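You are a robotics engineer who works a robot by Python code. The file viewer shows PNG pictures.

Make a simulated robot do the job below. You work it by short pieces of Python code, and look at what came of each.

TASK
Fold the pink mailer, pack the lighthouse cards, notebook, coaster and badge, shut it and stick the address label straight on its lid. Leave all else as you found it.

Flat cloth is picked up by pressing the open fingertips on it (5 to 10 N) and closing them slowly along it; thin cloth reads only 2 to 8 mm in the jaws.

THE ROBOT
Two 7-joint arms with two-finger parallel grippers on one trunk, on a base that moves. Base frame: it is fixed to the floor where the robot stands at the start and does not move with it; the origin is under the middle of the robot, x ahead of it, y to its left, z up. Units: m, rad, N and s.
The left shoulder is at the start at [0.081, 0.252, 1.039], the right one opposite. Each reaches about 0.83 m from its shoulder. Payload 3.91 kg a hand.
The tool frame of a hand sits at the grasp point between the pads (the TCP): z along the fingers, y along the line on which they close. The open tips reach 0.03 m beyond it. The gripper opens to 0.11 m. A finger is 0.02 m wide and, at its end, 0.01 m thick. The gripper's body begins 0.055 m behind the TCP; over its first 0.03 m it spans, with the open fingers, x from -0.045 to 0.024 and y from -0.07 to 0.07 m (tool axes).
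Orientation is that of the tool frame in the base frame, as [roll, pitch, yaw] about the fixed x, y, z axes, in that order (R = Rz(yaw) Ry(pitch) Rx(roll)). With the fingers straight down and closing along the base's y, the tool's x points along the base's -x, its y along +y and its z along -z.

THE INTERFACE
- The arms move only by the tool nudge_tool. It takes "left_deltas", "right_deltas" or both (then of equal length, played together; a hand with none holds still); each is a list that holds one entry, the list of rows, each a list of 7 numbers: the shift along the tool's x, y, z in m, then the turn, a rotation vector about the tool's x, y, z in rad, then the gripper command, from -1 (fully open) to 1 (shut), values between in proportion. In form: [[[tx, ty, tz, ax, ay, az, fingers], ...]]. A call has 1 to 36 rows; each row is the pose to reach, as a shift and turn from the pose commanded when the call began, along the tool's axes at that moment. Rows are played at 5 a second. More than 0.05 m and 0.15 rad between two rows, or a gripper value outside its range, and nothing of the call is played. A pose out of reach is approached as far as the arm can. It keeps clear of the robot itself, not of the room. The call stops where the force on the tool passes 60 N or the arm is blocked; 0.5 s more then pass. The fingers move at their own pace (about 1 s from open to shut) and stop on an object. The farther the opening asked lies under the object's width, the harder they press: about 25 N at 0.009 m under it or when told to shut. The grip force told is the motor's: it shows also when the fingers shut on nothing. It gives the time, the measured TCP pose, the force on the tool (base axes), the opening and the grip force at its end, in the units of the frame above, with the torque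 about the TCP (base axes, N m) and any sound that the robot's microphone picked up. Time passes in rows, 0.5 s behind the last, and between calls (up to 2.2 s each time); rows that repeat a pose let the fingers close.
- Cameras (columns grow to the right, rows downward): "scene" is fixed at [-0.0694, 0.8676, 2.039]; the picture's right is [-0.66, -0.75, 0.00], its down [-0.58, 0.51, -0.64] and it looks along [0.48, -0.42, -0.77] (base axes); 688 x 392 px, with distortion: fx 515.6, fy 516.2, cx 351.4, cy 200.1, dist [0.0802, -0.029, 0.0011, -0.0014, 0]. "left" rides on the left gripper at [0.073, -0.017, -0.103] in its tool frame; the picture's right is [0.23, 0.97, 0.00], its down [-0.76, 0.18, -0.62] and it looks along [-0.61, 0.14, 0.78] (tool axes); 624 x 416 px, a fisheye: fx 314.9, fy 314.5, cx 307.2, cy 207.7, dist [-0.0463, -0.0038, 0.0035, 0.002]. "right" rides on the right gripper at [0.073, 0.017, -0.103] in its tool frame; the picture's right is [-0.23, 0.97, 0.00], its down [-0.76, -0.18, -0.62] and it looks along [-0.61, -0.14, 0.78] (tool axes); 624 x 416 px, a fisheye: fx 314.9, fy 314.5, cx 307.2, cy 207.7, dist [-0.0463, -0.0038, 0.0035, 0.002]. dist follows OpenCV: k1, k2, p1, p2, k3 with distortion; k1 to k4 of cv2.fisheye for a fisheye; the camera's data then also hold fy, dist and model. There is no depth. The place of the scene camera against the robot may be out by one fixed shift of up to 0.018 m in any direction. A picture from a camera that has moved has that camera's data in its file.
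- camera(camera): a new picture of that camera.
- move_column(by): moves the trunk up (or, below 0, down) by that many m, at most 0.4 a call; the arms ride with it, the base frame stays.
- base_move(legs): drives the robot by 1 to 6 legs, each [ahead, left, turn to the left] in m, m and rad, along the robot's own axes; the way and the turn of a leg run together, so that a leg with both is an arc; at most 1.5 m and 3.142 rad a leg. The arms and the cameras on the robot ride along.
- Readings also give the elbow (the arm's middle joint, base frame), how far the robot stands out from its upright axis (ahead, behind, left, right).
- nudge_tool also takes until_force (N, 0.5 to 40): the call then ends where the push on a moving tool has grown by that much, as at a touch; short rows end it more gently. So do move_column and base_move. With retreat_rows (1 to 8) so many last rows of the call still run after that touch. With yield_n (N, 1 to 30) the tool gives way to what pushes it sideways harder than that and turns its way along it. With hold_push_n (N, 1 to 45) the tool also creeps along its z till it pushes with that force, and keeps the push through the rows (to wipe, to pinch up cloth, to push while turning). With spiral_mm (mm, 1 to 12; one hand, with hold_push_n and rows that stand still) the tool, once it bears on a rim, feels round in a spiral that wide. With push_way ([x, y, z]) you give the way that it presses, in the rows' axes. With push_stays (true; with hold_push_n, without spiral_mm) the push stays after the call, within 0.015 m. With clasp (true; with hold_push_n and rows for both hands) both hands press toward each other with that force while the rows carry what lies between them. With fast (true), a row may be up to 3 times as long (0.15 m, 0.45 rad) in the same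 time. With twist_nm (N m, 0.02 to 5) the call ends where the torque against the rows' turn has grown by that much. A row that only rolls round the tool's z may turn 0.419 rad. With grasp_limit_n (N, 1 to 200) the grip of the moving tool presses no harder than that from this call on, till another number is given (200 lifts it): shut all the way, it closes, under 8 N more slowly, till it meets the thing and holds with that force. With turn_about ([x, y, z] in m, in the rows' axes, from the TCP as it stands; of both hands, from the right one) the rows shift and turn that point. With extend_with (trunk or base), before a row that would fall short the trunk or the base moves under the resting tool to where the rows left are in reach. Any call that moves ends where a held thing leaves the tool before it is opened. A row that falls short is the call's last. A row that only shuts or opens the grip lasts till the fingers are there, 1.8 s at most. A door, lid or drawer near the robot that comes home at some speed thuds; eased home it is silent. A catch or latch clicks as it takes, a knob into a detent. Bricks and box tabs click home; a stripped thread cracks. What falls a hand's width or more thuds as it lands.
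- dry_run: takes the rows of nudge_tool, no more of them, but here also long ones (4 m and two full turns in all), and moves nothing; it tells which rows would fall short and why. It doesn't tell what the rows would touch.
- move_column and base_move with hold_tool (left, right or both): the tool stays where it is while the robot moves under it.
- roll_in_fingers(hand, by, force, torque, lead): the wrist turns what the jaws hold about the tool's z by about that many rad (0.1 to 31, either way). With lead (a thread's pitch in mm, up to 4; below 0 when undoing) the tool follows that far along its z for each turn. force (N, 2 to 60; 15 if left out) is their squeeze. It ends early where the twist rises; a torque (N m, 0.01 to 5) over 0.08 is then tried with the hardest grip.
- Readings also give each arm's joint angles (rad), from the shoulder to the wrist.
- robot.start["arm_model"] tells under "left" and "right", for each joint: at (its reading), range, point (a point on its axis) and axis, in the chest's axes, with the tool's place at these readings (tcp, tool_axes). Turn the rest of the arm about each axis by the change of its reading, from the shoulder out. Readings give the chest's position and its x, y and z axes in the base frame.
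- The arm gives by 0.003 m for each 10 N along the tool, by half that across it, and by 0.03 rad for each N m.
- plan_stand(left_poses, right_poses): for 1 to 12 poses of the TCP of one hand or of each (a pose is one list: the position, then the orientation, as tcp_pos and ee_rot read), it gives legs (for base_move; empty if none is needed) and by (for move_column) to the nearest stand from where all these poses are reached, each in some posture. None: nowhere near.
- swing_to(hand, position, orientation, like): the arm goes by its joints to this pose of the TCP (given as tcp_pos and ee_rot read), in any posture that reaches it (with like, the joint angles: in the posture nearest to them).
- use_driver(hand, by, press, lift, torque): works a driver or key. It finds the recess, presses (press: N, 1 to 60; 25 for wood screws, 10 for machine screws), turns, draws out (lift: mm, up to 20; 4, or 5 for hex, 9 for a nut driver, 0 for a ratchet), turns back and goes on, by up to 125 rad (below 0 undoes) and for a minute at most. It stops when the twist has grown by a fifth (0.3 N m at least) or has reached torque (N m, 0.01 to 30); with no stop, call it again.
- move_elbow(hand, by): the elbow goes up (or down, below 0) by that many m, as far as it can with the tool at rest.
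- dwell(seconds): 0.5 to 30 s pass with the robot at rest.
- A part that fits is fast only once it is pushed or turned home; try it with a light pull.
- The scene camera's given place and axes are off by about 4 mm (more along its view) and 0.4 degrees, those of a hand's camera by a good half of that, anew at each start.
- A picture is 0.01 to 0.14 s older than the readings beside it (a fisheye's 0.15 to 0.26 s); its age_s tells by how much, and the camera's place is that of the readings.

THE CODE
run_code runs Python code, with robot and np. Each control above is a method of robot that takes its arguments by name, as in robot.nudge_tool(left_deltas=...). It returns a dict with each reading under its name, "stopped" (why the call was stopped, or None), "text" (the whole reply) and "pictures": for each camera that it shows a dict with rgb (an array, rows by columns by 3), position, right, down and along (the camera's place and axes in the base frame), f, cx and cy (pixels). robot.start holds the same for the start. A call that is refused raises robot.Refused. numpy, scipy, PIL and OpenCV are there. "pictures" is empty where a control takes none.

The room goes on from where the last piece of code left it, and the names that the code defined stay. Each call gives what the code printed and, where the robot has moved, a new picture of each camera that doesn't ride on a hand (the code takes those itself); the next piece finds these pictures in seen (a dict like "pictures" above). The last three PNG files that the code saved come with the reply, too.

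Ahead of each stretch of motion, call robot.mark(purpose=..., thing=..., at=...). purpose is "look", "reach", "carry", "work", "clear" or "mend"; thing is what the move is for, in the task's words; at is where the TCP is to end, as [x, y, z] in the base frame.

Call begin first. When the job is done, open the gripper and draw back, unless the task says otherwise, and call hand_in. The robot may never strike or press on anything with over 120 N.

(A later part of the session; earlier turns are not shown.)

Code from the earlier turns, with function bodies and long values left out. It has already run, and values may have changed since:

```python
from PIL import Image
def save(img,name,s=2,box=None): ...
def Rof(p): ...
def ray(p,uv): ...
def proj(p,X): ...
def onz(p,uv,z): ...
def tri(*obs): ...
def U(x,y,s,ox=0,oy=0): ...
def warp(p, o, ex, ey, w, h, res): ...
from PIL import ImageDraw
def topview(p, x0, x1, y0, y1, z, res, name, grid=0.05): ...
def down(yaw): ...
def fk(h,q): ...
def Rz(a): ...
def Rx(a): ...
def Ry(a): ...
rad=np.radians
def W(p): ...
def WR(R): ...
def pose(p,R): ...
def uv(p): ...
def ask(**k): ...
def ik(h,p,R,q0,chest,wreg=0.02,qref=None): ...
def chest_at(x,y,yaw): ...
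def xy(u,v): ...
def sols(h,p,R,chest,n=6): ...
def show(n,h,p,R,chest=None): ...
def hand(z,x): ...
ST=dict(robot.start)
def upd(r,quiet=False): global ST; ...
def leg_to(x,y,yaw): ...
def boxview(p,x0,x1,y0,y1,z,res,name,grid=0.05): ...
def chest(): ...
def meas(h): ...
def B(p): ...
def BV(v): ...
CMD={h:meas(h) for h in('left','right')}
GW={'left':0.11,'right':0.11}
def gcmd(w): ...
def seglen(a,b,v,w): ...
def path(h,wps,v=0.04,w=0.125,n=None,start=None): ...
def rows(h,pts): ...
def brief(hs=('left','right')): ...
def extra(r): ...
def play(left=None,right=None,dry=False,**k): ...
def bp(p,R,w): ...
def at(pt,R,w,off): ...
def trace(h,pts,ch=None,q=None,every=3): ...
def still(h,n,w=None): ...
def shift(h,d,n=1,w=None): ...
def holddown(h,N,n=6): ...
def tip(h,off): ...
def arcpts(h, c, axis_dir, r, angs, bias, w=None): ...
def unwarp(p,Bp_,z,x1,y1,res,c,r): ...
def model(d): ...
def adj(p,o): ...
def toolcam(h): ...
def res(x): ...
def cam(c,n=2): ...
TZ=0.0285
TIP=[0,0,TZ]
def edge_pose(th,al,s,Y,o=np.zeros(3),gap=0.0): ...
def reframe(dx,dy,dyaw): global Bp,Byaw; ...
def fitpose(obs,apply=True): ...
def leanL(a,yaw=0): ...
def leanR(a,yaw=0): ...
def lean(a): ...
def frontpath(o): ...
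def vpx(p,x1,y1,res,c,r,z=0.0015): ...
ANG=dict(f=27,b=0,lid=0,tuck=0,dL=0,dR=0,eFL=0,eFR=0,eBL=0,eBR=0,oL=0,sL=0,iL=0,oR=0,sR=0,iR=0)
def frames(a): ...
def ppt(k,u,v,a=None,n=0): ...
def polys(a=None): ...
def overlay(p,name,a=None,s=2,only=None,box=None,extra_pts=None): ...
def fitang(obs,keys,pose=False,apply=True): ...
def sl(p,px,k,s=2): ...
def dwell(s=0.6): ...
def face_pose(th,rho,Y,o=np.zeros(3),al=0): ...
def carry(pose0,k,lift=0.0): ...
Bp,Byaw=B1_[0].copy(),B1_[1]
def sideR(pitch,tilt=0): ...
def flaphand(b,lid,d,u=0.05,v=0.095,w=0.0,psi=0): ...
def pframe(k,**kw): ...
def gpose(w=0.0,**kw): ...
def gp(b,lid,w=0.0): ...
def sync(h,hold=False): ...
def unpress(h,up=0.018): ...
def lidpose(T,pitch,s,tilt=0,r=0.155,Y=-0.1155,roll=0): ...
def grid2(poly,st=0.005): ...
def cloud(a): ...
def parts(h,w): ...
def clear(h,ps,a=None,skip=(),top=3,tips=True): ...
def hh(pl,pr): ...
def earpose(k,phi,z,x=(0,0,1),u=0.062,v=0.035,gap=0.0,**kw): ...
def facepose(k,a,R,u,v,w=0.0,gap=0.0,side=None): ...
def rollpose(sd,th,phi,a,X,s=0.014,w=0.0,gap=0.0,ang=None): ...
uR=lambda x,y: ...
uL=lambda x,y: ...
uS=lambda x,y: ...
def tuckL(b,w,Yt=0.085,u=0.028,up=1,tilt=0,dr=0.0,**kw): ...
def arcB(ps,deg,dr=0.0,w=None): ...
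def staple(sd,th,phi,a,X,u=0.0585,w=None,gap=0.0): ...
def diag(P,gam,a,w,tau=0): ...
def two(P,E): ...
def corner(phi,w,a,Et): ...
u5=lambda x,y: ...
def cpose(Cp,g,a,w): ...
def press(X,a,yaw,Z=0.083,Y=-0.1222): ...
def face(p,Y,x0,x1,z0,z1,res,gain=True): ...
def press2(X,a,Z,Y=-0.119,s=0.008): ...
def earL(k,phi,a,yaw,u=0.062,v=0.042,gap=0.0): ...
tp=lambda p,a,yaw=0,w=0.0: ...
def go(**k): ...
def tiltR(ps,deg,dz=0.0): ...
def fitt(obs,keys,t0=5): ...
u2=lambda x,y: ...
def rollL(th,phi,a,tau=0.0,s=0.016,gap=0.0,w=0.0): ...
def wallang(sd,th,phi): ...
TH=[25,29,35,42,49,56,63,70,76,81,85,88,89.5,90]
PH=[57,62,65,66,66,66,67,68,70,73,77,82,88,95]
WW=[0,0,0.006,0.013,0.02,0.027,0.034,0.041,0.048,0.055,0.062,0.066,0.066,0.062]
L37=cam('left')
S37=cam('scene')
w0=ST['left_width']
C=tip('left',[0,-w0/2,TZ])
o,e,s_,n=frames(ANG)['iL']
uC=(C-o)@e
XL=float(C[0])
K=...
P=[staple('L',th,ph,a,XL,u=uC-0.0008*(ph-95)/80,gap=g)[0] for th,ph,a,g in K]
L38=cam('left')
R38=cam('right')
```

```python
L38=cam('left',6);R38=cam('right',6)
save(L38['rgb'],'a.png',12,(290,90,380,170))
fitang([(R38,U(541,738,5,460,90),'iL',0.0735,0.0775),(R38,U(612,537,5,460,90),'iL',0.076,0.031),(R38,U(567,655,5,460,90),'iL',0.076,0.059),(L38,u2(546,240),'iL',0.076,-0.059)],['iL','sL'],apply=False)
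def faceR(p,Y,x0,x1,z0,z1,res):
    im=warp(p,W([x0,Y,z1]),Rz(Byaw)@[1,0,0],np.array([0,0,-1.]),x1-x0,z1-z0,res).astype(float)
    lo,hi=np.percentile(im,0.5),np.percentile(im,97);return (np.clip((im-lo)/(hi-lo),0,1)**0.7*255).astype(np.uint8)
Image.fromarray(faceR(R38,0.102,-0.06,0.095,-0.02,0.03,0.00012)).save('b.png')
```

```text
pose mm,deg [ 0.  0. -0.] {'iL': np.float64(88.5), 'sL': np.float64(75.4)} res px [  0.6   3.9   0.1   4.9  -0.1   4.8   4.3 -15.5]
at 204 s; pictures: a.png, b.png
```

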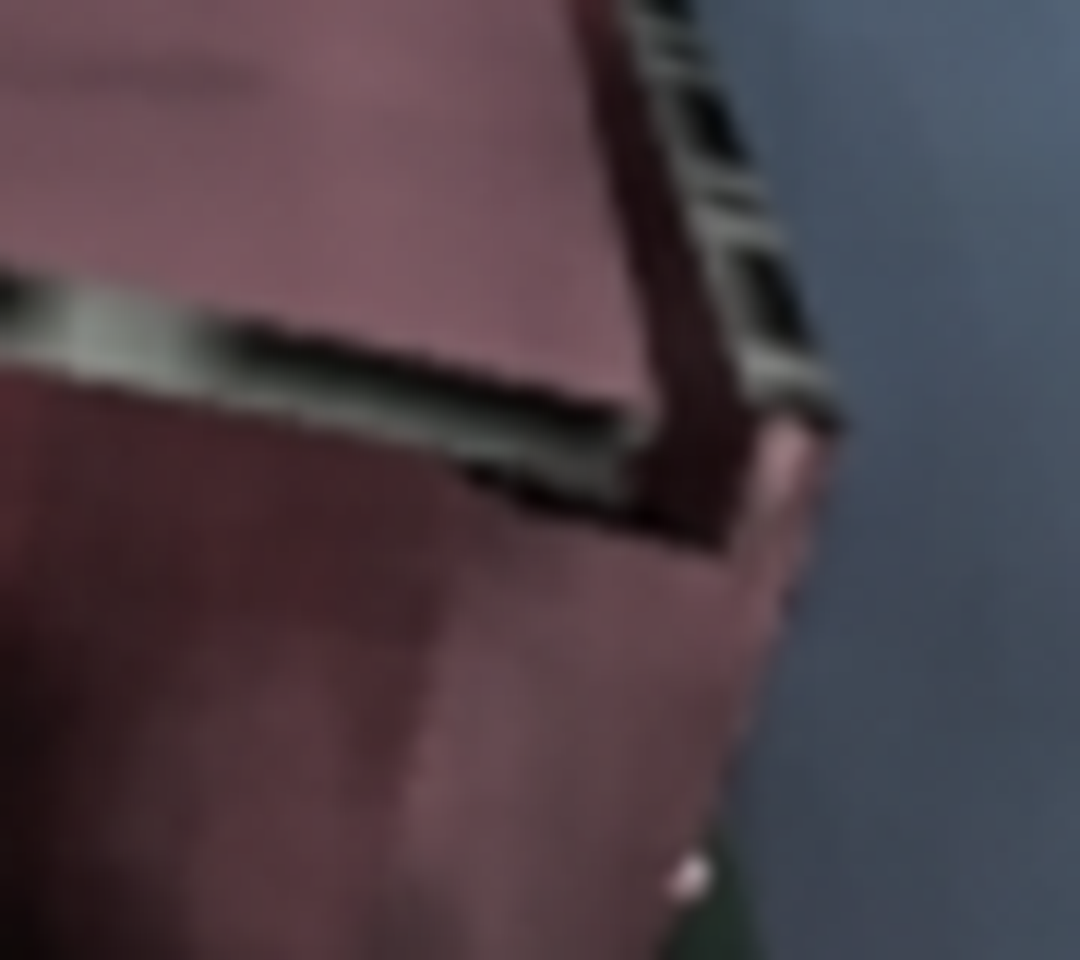

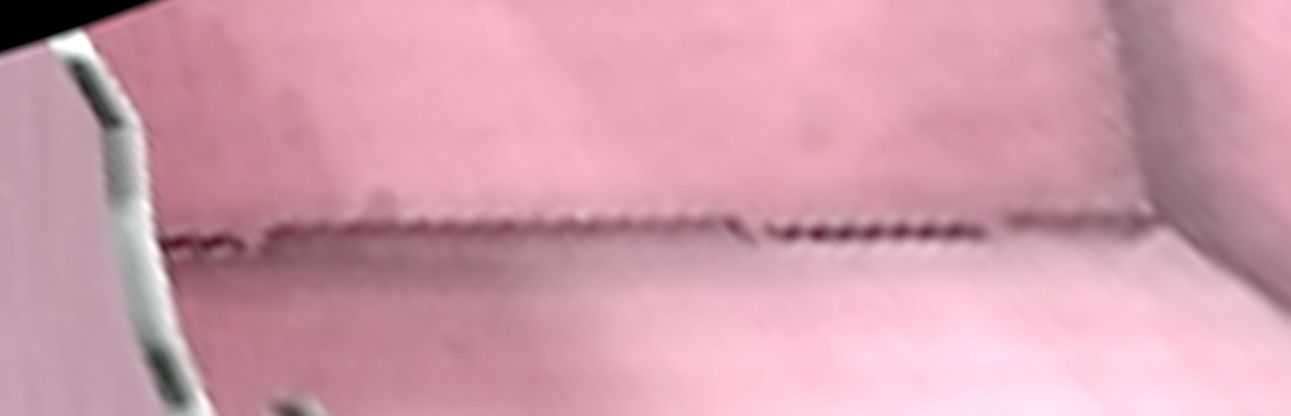

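```python
O=tip('left',[0,ST['left_width']/2,TZ]);print(O,B(CMD['left'][0]))
def op(a,w,cmd,dz=0.0): 
    p=at([O[0],O[1]+0.0006,O[2]+0.0005+dz],leanL(a),w,[0,w/2,TZ]);return (p[0],p[1],cmd)
P=[op(3,0.0195,0.0139),op(6,0.018,0.008),op(6,0.0155,0.0),op(4,0.0125,0.0,0.0005),op(2,0.0105,0.0,0.0005),op(0,0.009,0.0,0.0005),op(0,0.009,0.0,0.0005)]
robot.mark(purpose='work',thing='pink mailer: press the left inner wall out against the ears',at=list(map(float,P[-1][0])))
r=go(left=P);brief(['right'])
L39=cam('left',4);R39=cam('right',6);save(L39['rgb'],'a.png',12,(280,90,370,170));Image.fromarray(faceR(R39,0.118,-0.06,0.095,-0.02,0.03,0.00012)).save('b.png')
```

```text
[-0.0442  0.128   0.0385] [-0.0461  0.1212  0.0617]
  >> left joints allow a turn about the tool's z of: [1.396, -4.712]
  >> stops so far: 1, the hardest at 67 N
t 205.8 stopped None
left tcpB [-0.0437  0.1212  0.0681] zB [ 0.002 -0.021 -1.   ] F_B [-0.3 -2.9  1. ] T_B [-0.61  0.23  0.2 ] w 0.015 gf 25.5 q [ 1.56  0.61 -1.35  2.16 -1.92  1.71 -1.65] elb z 1.0196 err mm [ 0.6 -2.9  0.1]
right tcpB [-0.055  -0.1209  0.0568] zB [ 0.007 -0.012 -1.   ] F_B [ 0.1 -1.7 11.6] T_B [ 0.19  0.14 -0.02] w 0.0089 gf 23.8 q [ 2.01  0.63 -1.89  2.21 -1.78  1.33 -1.54] elb z 1.1312 err mm [1.  1.5 4.9]
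at 206 s; pictures: scene, a.png, b.png
```

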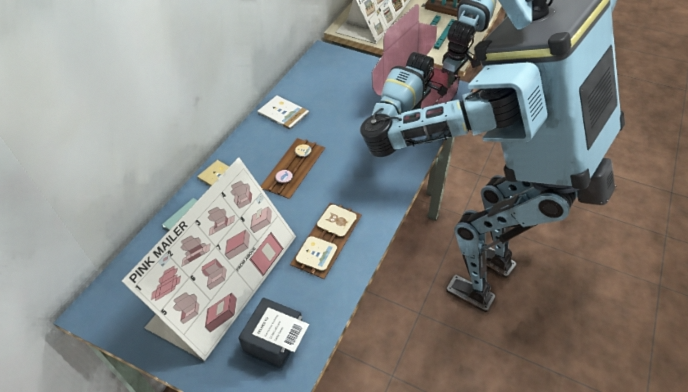

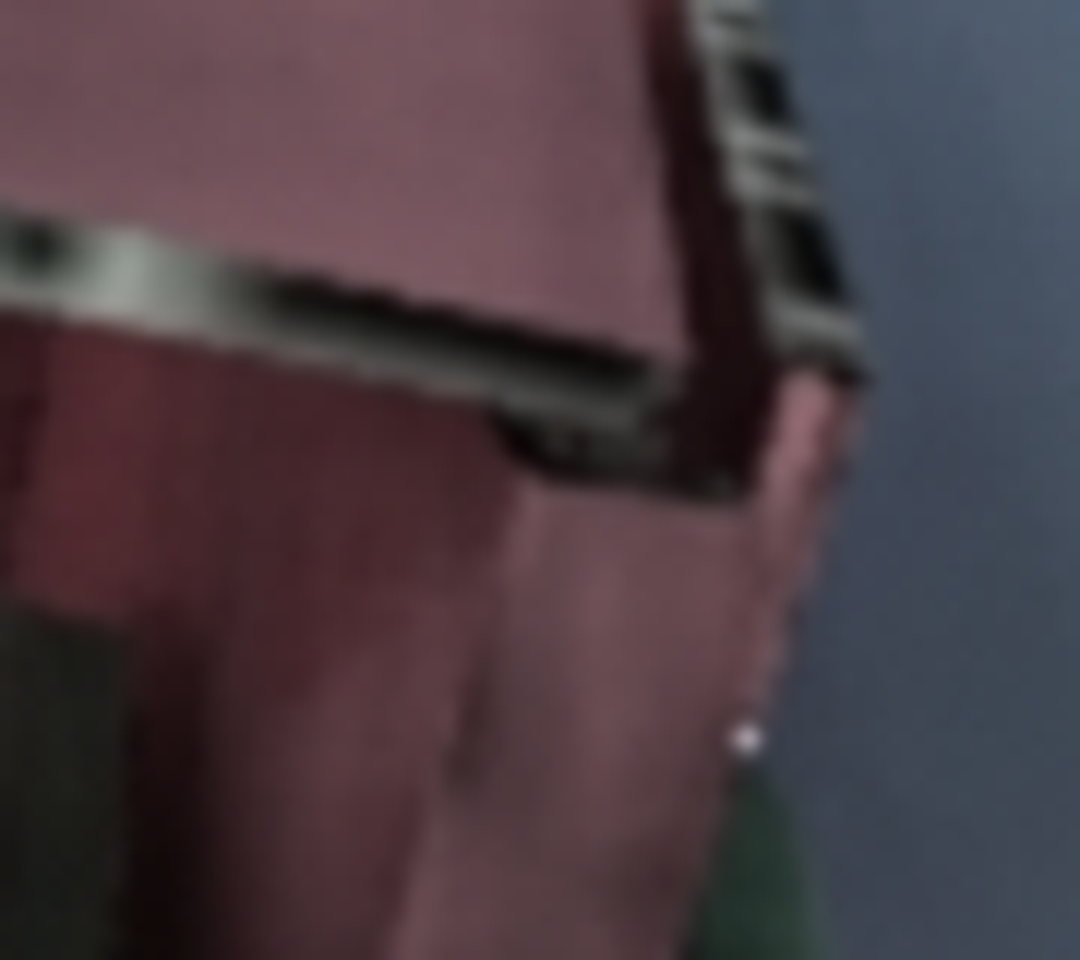

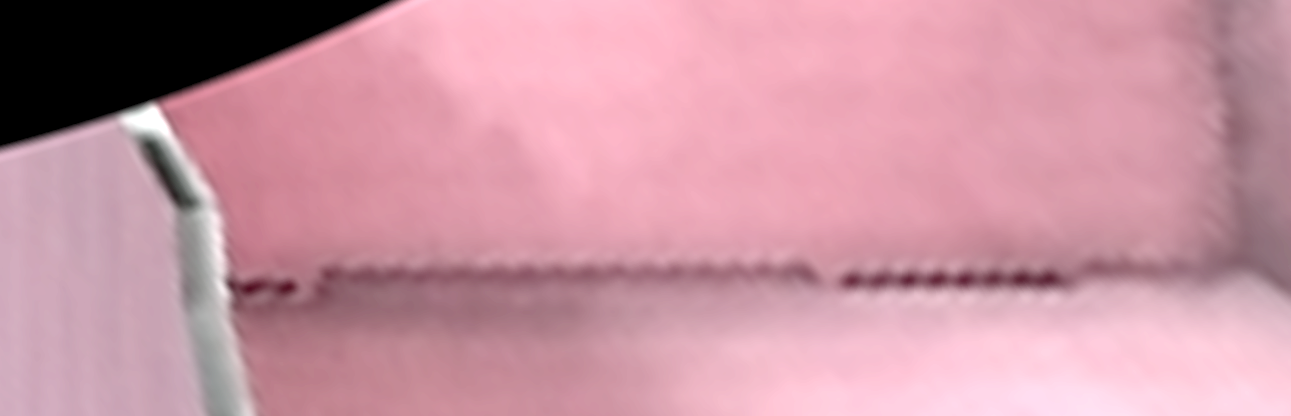

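```python
p,R=CMD['left'];t0=B(p+R@TIP);print(t0)
P=[at(t0+[0,dy,dz],leanL(a),0.0,TIP) for dy,dz,a in((0.002,0.0004,1.5),(0.0045,0.0008,2.5),(0.0055,0.0008,2),(0.0055,0.0008,1),(0.003,0.0004,0),(0.001,0,0))]
pr,Rr=CMD['right'];PRr=[(pr+Rz(Byaw)@[0,dy,0],Rr,0.0) for dy in(-0.001,-0.002,-0.002,-0.002,-0.001,0.0005)]
robot.mark(purpose='work',thing='pink mailer: press the left inner wall out against the ears',at=list(map(float,P[-1][0])))
r=go(left=P,right=PRr)
L40=cam('left',4);R40=cam('right',6);save(L40['rgb'],'a.png',12,(280,90,370,170));Image.fromarray(faceR(R40,0.118,-0.06,0.095,-0.02,0.03,0.00012)).save('b.png')
```

```text
[-0.0442  0.1241  0.0395]
  >> left joints allow a turn about the tool's z of: [1.396, -4.712]
  >> right joints allow a turn about the tool's z of: [4.712, -1.396]
  >> stops so far: 1, the hardest at 67 N
t 207.2 stopped None
left tcpB [-0.0439  0.1245  0.0702] zB [ 0.001 -0.014 -1.   ] F_B [ 1.1 -0.4  3.9] T_B [-0.29 -0.02  0.18] w 0.0106 gf 23.0 q [ 1.56  0.61 -1.35  2.16 -1.92  1.72 -1.65] elb z 1.0207 err mm [ 0.3 -0.7  2.2]
right tcpB [-0.0551 -0.1204  0.0567] zB [ 0.007 -0.011 -1.   ] F_B [ 0.8  1.7 12.3] T_B [0.18 0.33 0.01] w 0.0089 gf 24.2 q [ 2.01  0.62 -1.89  2.21 -1.78  1.33 -1.55] elb z 1.1296 err mm [1.  1.5 4.8]
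at 207 s; pictures: scene, a.png, b.png
```

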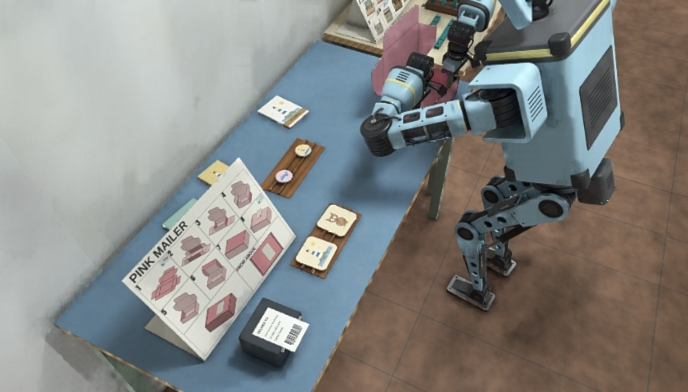

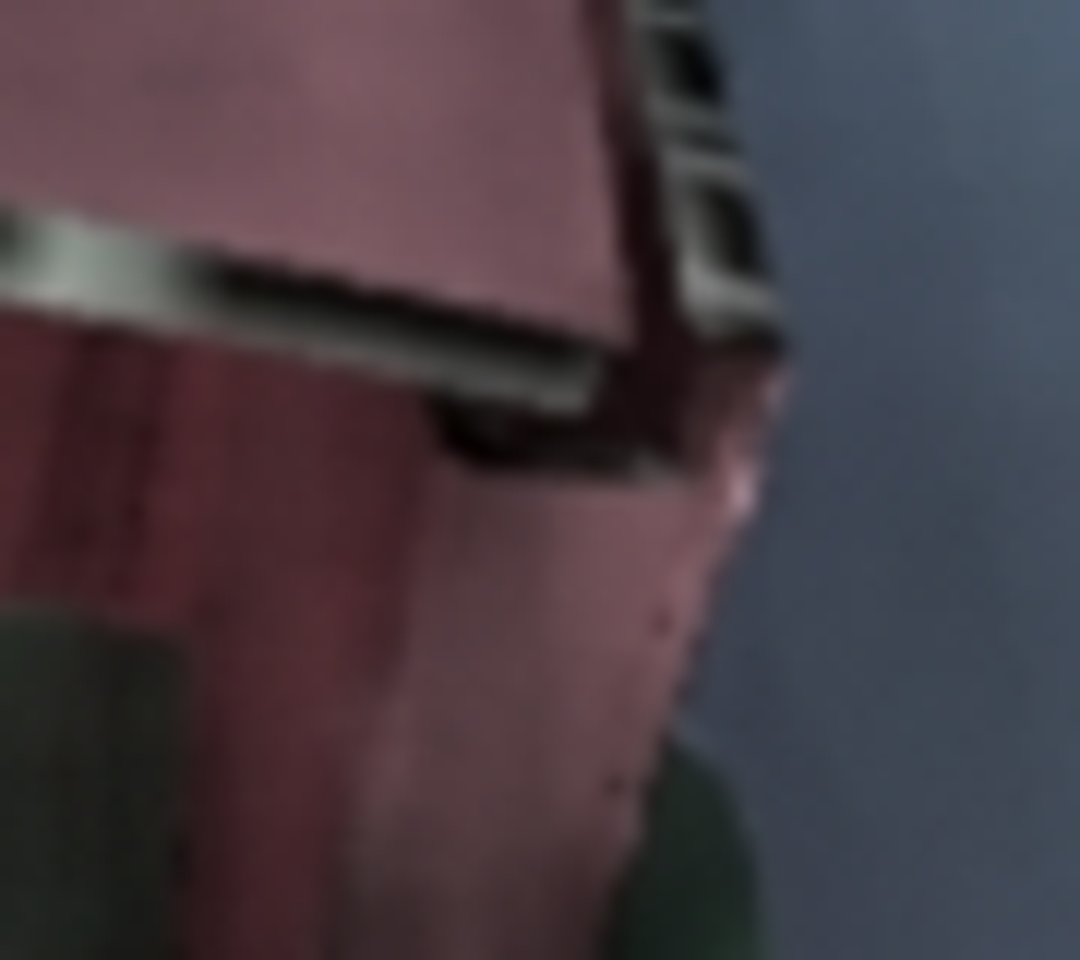

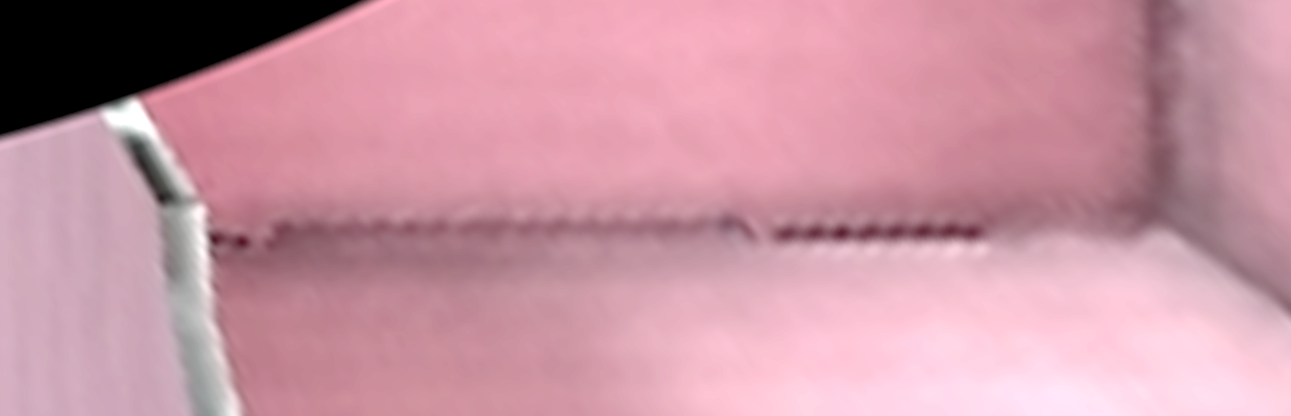

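```python
p,R=CMD['left'];t0=B(p+R@TIP)
P=[at(t0+[0,dy,dz],leanL(a),0.0,TIP) for dy,dz,a in((0.003,0.001,0),(0.006,0.0015,-0.7),(0.0065,0.0015,-1),(0.003,0.0015,-0.8),(0.0005,0.0015,-0.5))]
pr,Rr=CMD['right'];PRr=[(pr+Rz(Byaw)@[0,dy,0],Rr,0.0) for dy in(-0.001,-0.0025,-0.0025,-0.001,0)]
robot.mark(purpose='work',thing='pink mailer: press the left inner wall out against the ears',at=list(map(float,P[-1][0])))
r=go(left=P,right=PRr)
L41=cam('left',4);R41=cam('right',6);save(L41['rgb'],'a.png',12,(280,90,370,170));Image.fromarray(faceR(R41,0.118,-0.06,0.095,-0.02,0.03,0.00012)).save('b.png')
```

```text
>> left joints allow a turn about the tool's z of: [1.396, -4.712]
  >> right joints allow a turn about the tool's z of: [4.712, -1.396]
  >> stops so far: 1, the hardest at 67 N
t 208.5 stopped None
left tcpB [-0.0437  0.1249  0.0701] zB [ 0.002  0.01  -1.   ] F_B [-1.   3.6  0.3] T_B [-0.23 -0.08  0.02] w 0.0087 gf 19.7 q [ 1.57  0.6  -1.36  2.16 -1.92  1.74 -1.65] elb z 1.0238 err mm [ 0.5 -0.4  0.6]
right tcpB [-0.055  -0.1203  0.0567] zB [ 0.007 -0.012 -1.   ] F_B [-0.8 -0.4 13.9] T_B [ 0.33 -0.09 -0.05] w 0.0089 gf 23.7 q [ 2.01  0.62 -1.89  2.2  -1.78  1.33 -1.54] elb z 1.1289 err mm [1.  1.6 4.8]
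at 209 s; pictures: scene, a.png, b.png
```

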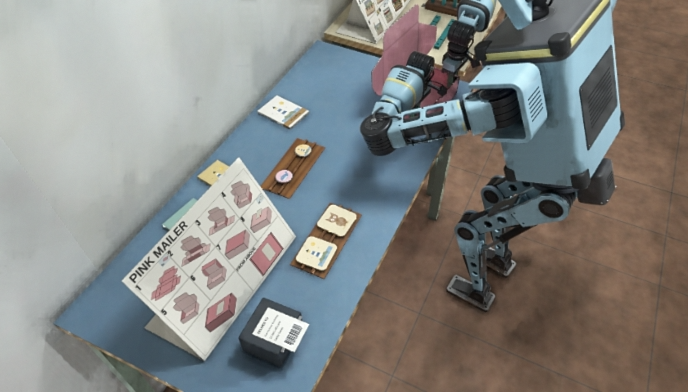

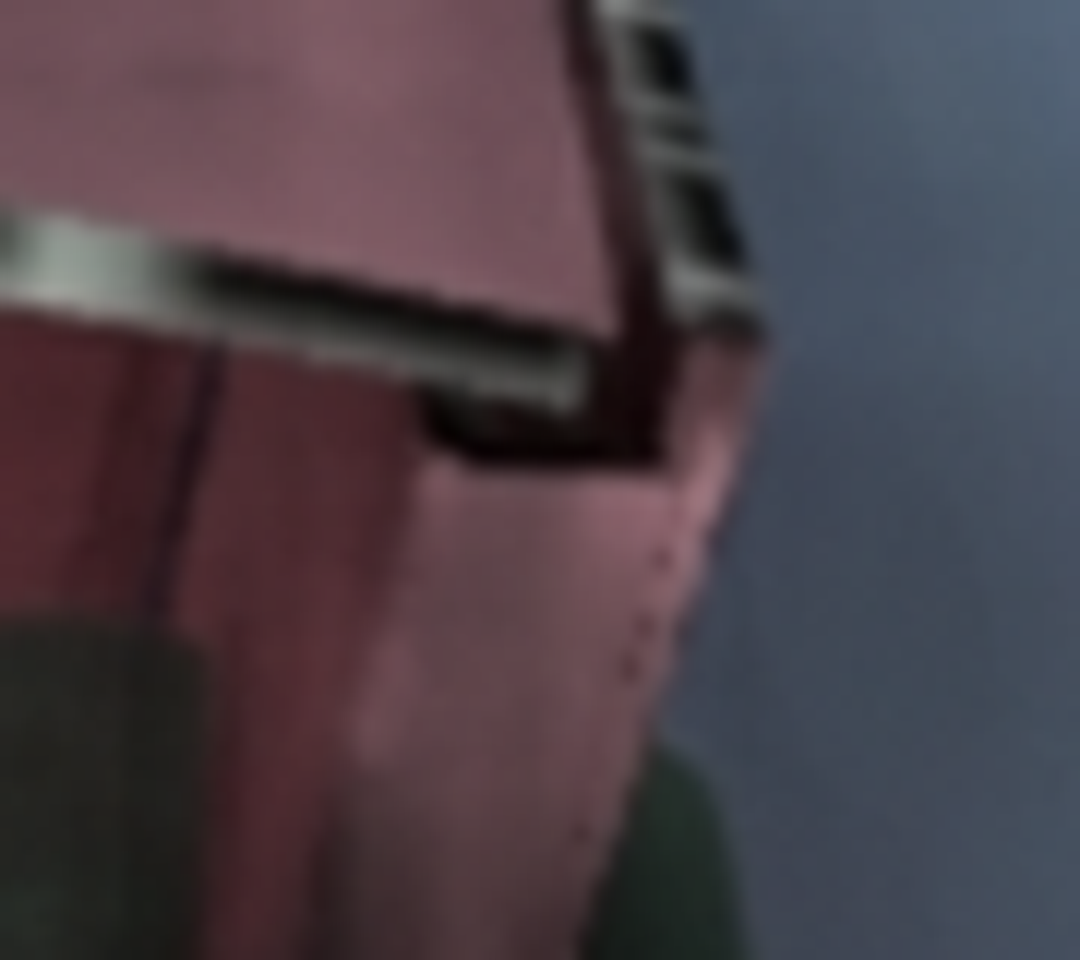

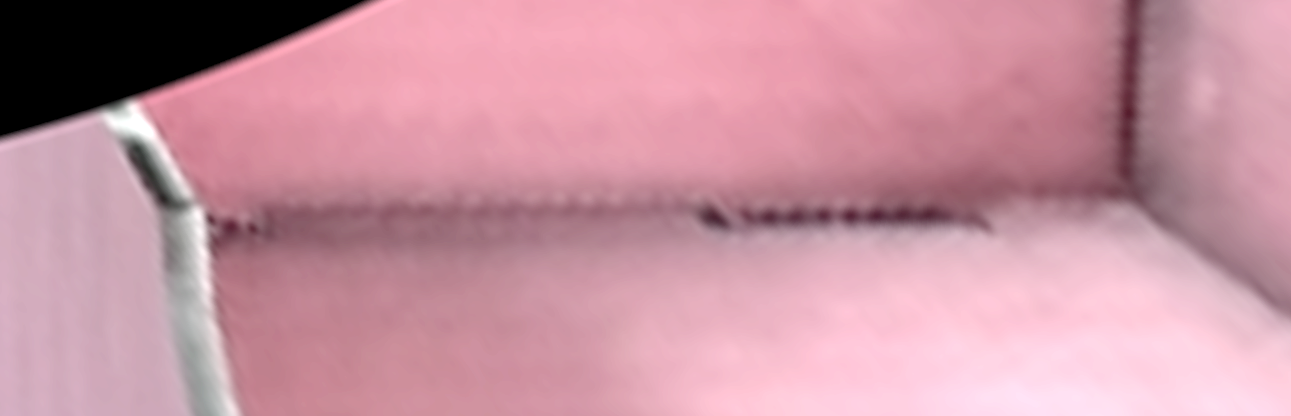

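```python
p,R=CMD['left']
robot.mark(purpose='work',thing='pink mailer: press the left inner wall down until its tabs click',at=list(map(float,p-[0,0,0.003])))
r=go(left=still('left',6),hold_push_n=42);brief(['right'])
L42=cam('left',4);R42=cam('right',6);save(L42['rgb'],'a.png',12,(280,90,370,170));Image.fromarray(faceR(R42,0.118,-0.06,0.095,-0.02,0.03,0.00012)).save('b.png')
```

```text
>> left_mean force: [-2.99, 4.22, 23.07]
  >> right_mean force: [1.31, 1.3, 13.96]
  >> left joints allow a turn about the tool's z of: [1.396, -4.712]
  >> heard: click, click
  >> stops so far: 1, the hardest at 67 N
t 210.0 stopped None
left tcpB [-0.0416  0.1254  0.0565] zB [ 0.013  0.007 -1.   ] F_B [-1.1  4.3 28.6] T_B [0.03 0.02 0.16] w 0.0092 gf 20.9 q [ 1.55  0.61 -1.38  2.15 -1.96  1.71 -1.66] elb z 1.0176 err mm [-0.2  0.6  8.6]
right tcpB [-0.055  -0.1203  0.0567] zB [ 0.007 -0.012 -1.   ] F_B [ 2.6 -0.2 15. ] T_B [0.16 0.32 0.03] w 0.0089 gf 24.1 q [ 2.01  0.62 -1.89  2.2  -1.78  1.33 -1.55] elb z 1.1289 err mm [1.  1.6 4.8]
at 210 s; pictures: scene, a.png, b.png
```

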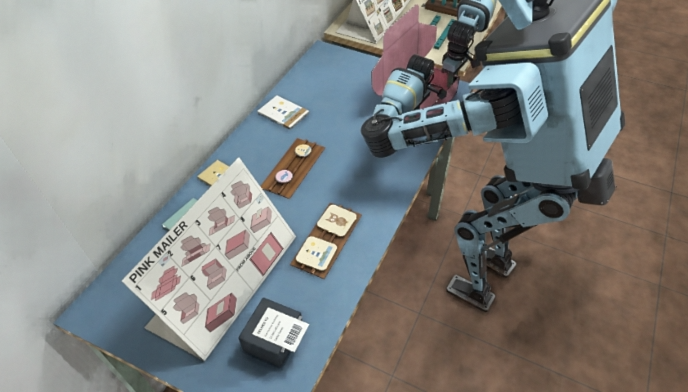

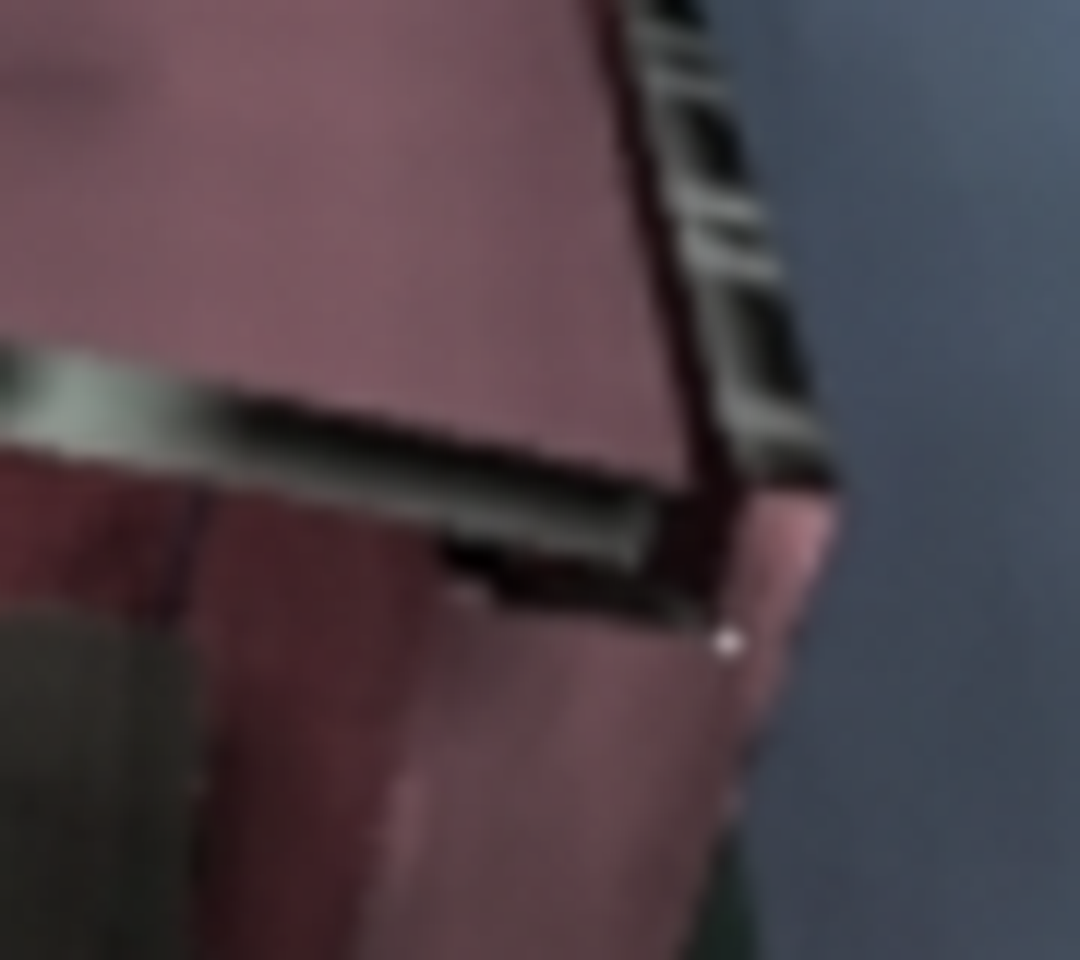

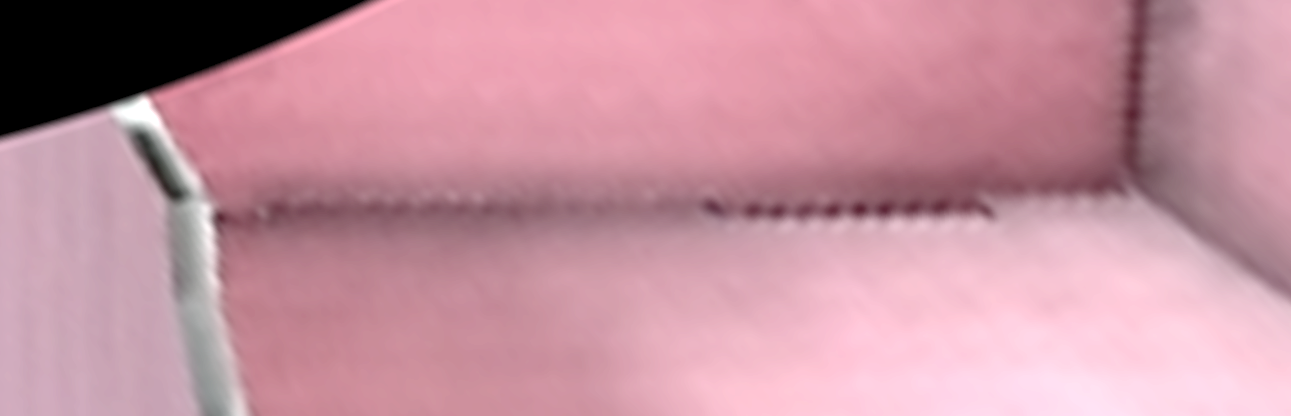

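```python
for n,p in dict(cards=(1.18,0.11),note=(1.05,0.45),green=(0.96,0.6),badge=(0.975,0.176),whale=(0.92,0.295),coaster=(0.62,0.40),owl=(0.675,0.28),tent0=(0.705,0.41),tent1=(0.555,0.80),label=(0.41,0.606),box=Bp[:2],robot=(0.4698,-0.3846)).items(): print(n,np.round(uv(np.r_[p,0.8]),3))
S42=cam('scene',6)
ty=rad(23.2);eu=np.array([np.cos(ty),np.sin(ty),0]);ev=np.array([-np.sin(ty),np.cos(ty),0])
def tview(p,u0,u1,v0,v1,z,res,name,grid=0.1):
    o=np.r_[xy(u1,v1)[:2],z];im=Image.fromarray(warp(p,o,-ev,-eu,v1-v0,u1-u0,res));d=ImageDraw.Draw(im,'RGBA')
    for x in np.arange(np.ceil(u0/grid)*grid,u1,grid):
        r=(u1-x)/res;d.line([0,r,im.width,r],fill=(0,0,0,40));d.text((2,r),'%.2f'%x,fill=(255,255,0))
    for y in np.arange(np.ceil(v0/grid)*grid,v1,grid):
        c=(v1-y)/res;d.line([c,0,c,im.height],fill=(0,0,0,40));d.text((c+2,2),'%.2f'%y,fill=(255,255,0))
    im.save(name)
tview(S42,-0.05,0.72,-0.85,0.65,0.806,0.0011,'a.png');save(S42['rgb'],'b.png',5,(170,70,390,290))
```

```text
cards [ 0.573 -0.364]
note [ 0.587 -0.   ]
green [0.564 0.173]
badge [ 0.41  -0.222]
whale [ 0.407 -0.091]
coaster [0.172 0.123]
owl [ 0.176 -0.009]
tent0 [0.255 0.099]
tent1 [0.27  0.517]
label [0.061 0.395]
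box [ 0.14  -0.621]
robot [-0.275 -0.539]
at 210 s; pictures: a.png, b.png
```

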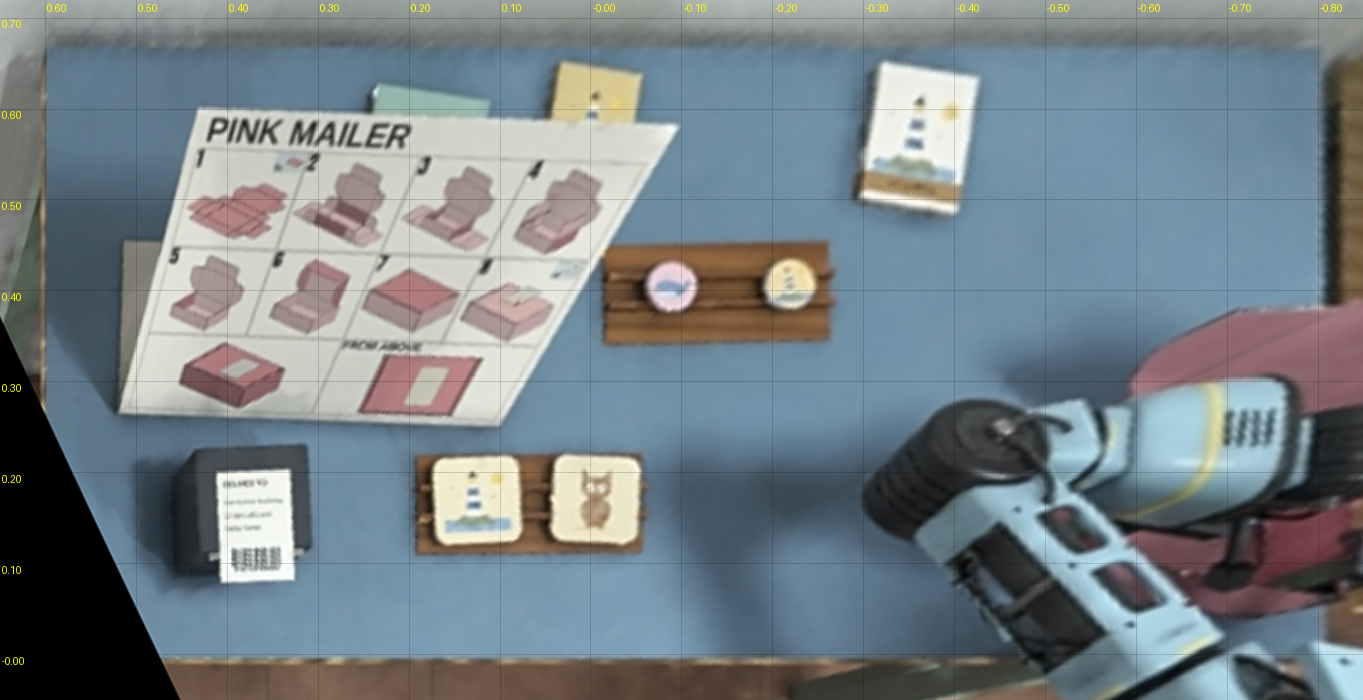

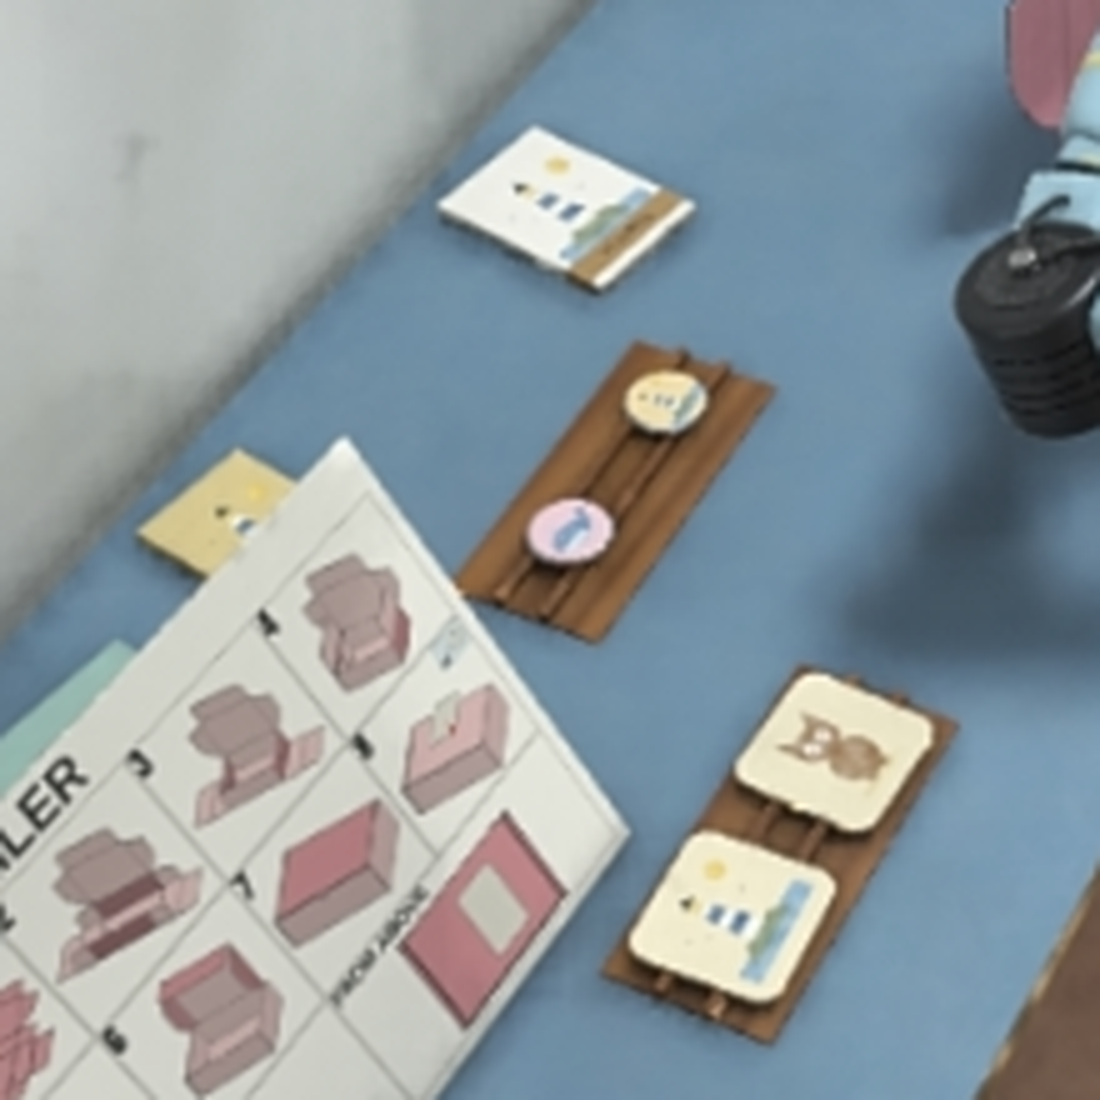

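```python
ZT=0.8015
def T(u,v,z): return np.r_[xy(u,v),ZT+z]
def down(camdir,tilt=0):
    """fingers down, camera toward table angle camdir (deg; 0 = away from the robot), wrist leaning away from the camera by tilt"""
    return Rz(ty+rad(camdir))@hand([np.sin(rad(tilt)),0,-np.cos(rad(tilt))],[1,0,0])
cp0,cr0=chest();x0,y0,h0=ST['robot x, y, heading'];cl=Rz(-h0)@(cp0-[x0,y0,0]);crl=Rz(-h0)@cr0
def chest_at(u,v,yaw=0): h=ty+rad(yaw);return np.r_[xy(u,v),0]+Rz(h)@cl,Rz(h)@crl
q0=np.array([1.5,0.6,-1.3,2.0,-1.8,1.6,0.0])
def test(st,box,tilt):
    ch=chest_at(*st);out=[]
    for n,p,R in(('cards',T(0.567,-0.362,0.03),down(-8,tilt)),('note',T(0.58,0,0.03),down(-9,tilt)),('badge',T(0.405,-0.22,0.04),down(-90)),('coaster',T(0.17,0.125,0.04),down(0)),('box',T(*box,0.035),down(-90,tilt)),('above',T(box[0]-0.02,box[1]+0.1,0.15),down(-80,tilt))):
        q,e,el=ik('left',p,R,q0,ch);out.append('%s %.3f %s'%(n,e,q.round(1)))
    print(st,box,tilt);[print('   ',o) for o in out]
for st,box,tilt in(((-0.12,-0.37),(0.19,-0.52),10),((-0.12,-0.40),(0.19,-0.54),15),((-0.15,-0.38),(0.19,-0.52),20)):
    test(st,box,tilt)
    ps=[pose(T(0.567,-0.362,0.03),down(-8,tilt)),pose(T(0.58,0,0.03),down(-9,tilt)),pose(T(0.17,0.125,0.04),down(0)),pose(T(*box,0.035),down(-90,tilt))]
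    r_=robot.plan_stand(left_poses=ps);print(r_['text'])
```

```text
(-0.12, -0.37) (0.19, -0.52) 10
    cards 0.012 [ 1.7 -0.2 -1.3  0.4 -2.1  1.3  0.5]
    note 0.000 [ 1.7  0.5 -1.1  0.6 -2.   1.3 -0.1]
    badge 0.000 [ 1.6  0.5 -1.4  1.6 -1.9  1.6 -0.5]
    coaster 0.000 [ 1.2  1.8 -1.3  2.2 -1.7  1.1  0.4]
    box 0.000 [ 1.5 -0.1 -1.5  1.7 -2.1  1.6  0.2]
    above 0.000 [ 1.7  0.1 -1.3  2.2 -1.9  1.8  0.6]
legs: [[0.15, 0.15, 0.0], [0.0, 0.0, -0.262]]
by: 0.0
(-0.12, -0.4) (0.19, -0.54) 15
    cards 0.000 [ 1.7 -0.  -1.2  0.6 -2.2  1.3  0.5]
    note 0.000 [ 1.7  0.5 -1.1  0.7 -1.9  1.2 -0.1]
    badge 0.000 [ 1.6  0.6 -1.3  1.6 -1.9  1.6 -0.6]
    coaster 0.000 [ 1.2  1.8 -1.3  2.1 -1.7  1.   0.3]
    box 0.000 [ 1.5 -0.  -1.5  1.8 -2.1  1.5  0.2]
    above 0.000 [ 1.6  0.2 -1.3  2.3 -1.9  1.7  0.6]
legs: [[0.15, 0.15, 0.0], [0.0, 0.0, -0.262]]
by: 0.0
(-0.15, -0.38) (0.19, -0.52) 20
    cards 0.004 [ 1.8 -0.2 -1.2  0.3 -2.2  1.1  0.4]
    note 0.000 [ 1.7  0.4 -1.1  0.5 -2.   1.1 -0.2]
    badge 0.000 [ 1.6  0.5 -1.3  1.5 -1.9  1.6 -0.6]
    coaster 0.000 [ 1.2  1.7 -1.2  2.1 -1.7  1.1  0.4]
    box 0.000 [ 1.5  0.  -1.5  1.8 -2.1  1.4  0.1]
    above 0.000 [ 1.6  0.3 -1.3  2.2 -1.9  1.6  0.4]
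legs: [[0.15, 0.15, 0.0]]
by: -0.1
at 210 s; pictures: scene
```

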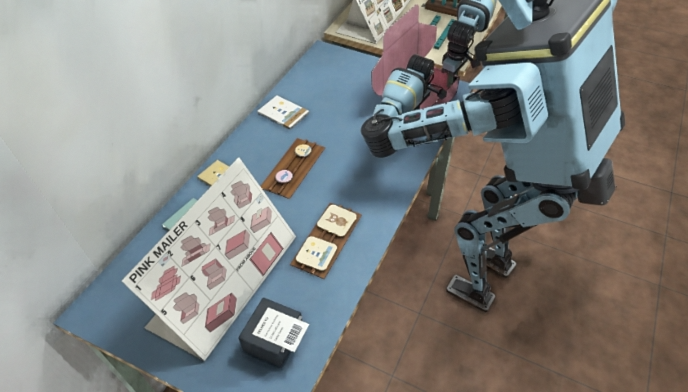

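```python
ANG.update(oL=90,sL=90,iL=90,f=90.5,b=85,lid=0,tuck=0,dR=47)
fitang([(R42,u2(588,186),'oR',0,-0.084),(R42,u2(1165,261),'f',0.077,-0.0105),(L42,U(745,500,12,280,90),'oL',0.0777,-0.0825),(S42,U(583*2/2*0+0,0,1),None,0,0)][:3],[],pose=True,apply=False)
overlay(R42,'a.png');overlay(L42,'b.png');overlay(S42,'c.png',s=7,box=(335,0,490,170))
def flap(sd,phi,lid,a,yaw,u=0.056,v=0.08,gap=0.0):
    A=dict(ANG,lid=lid);A['d'+sd]=phi;R=leanR(a,-yaw) if sd=='R' else leanL(a,yaw)
    return facepose('d'+sd,A,R,u,v,gap=gap),A
KR=[(47,0,55,15),(65,2,55,18),(90,0,55,22),(115,-2.5,55,26),(138,-4,55,30),(152,-5,55,33),(162,-6,55,35)]
PL=(*meas('left'),0.009)
for k in KR:
    p,A=flap('R',*k);print(k,B(p[0]),clear('right',p,A,tips=False,top=2),hh(PL,p))
trace('right',[flap('R',*k)[0] for k in KR],every=1)
```

```text
pose mm,deg [1.96 1.6  0.73] {} res px [-4.5  0.5  0.9  1.2  2.1  0.3]
(47, 0, 55, 15) [ 0.0585 -0.1853  0.1776] fin+/dR 6 fin-/dR 13 hands body/tip+ 217
(65, 2, 55, 18) [ 0.0411 -0.1718  0.1773] fin+/dR 8 fin-/dR 17 hands body/tip+ 201
(90, 0, 55, 22) [ 0.0324 -0.1465  0.1796] fin+/dR 11 fin-/dR 20 hands body/tip+ 175
(115, -2.5, 55, 26) [ 0.0374 -0.1182  0.1813] fin+/dR 13 fin-/dR 21 hands body/tip+ 149
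(138, -4, 55, 30) [ 0.048  -0.0994  0.1809] fin+/dR 14 fin-/dR 21 hands body/tip+ 135
(152, -5, 55, 33) [ 0.0575 -0.0898  0.1798] fin+/dR 13 fin-/dR 19 hands body/tip+ 132
(162, -6, 55, 35) [ 0.066  -0.0843  0.1786] fin+/dR 13 fin-/dR 18 hands body/tip+ 132
   0 [ 1.88  1.18 -1.57  2.   -1.03  0.68 -2.4 ] err 0.0000 elbowB [-0.21 -0.54  0.32]
   1 [ 1.91  1.2  -1.63  2.11 -1.17  0.59 -2.22] err 0.0001 elbowB [-0.22 -0.54  0.33]
   2 [ 1.98  1.17 -1.71  2.2  -1.44  0.5  -1.88] err 0.0000 elbowB [-0.21 -0.54  0.33]
   3 [ 2.02  1.08 -1.75  2.23 -1.75  0.47 -1.49] err 0.0000 elbowB [-0.18 -0.52  0.34]
   4 [ 2.    1.01 -1.73  2.23 -1.99  0.5  -1.2 ] err 0.0000 elbowB [-0.16 -0.51  0.33]
   5 [ 1.97  0.97 -1.7   2.22 -2.11  0.55 -1.06] err 0.0000 elbowB [-0.15 -0.5   0.33]
   6 [ 1.95  0.94 -1.67  2.2  -2.17  0.58 -0.99] err 0.0000 elbowB [-0.14 -0.49  0.32]
at 210 s; pictures: a.png, b.png, c.png
```

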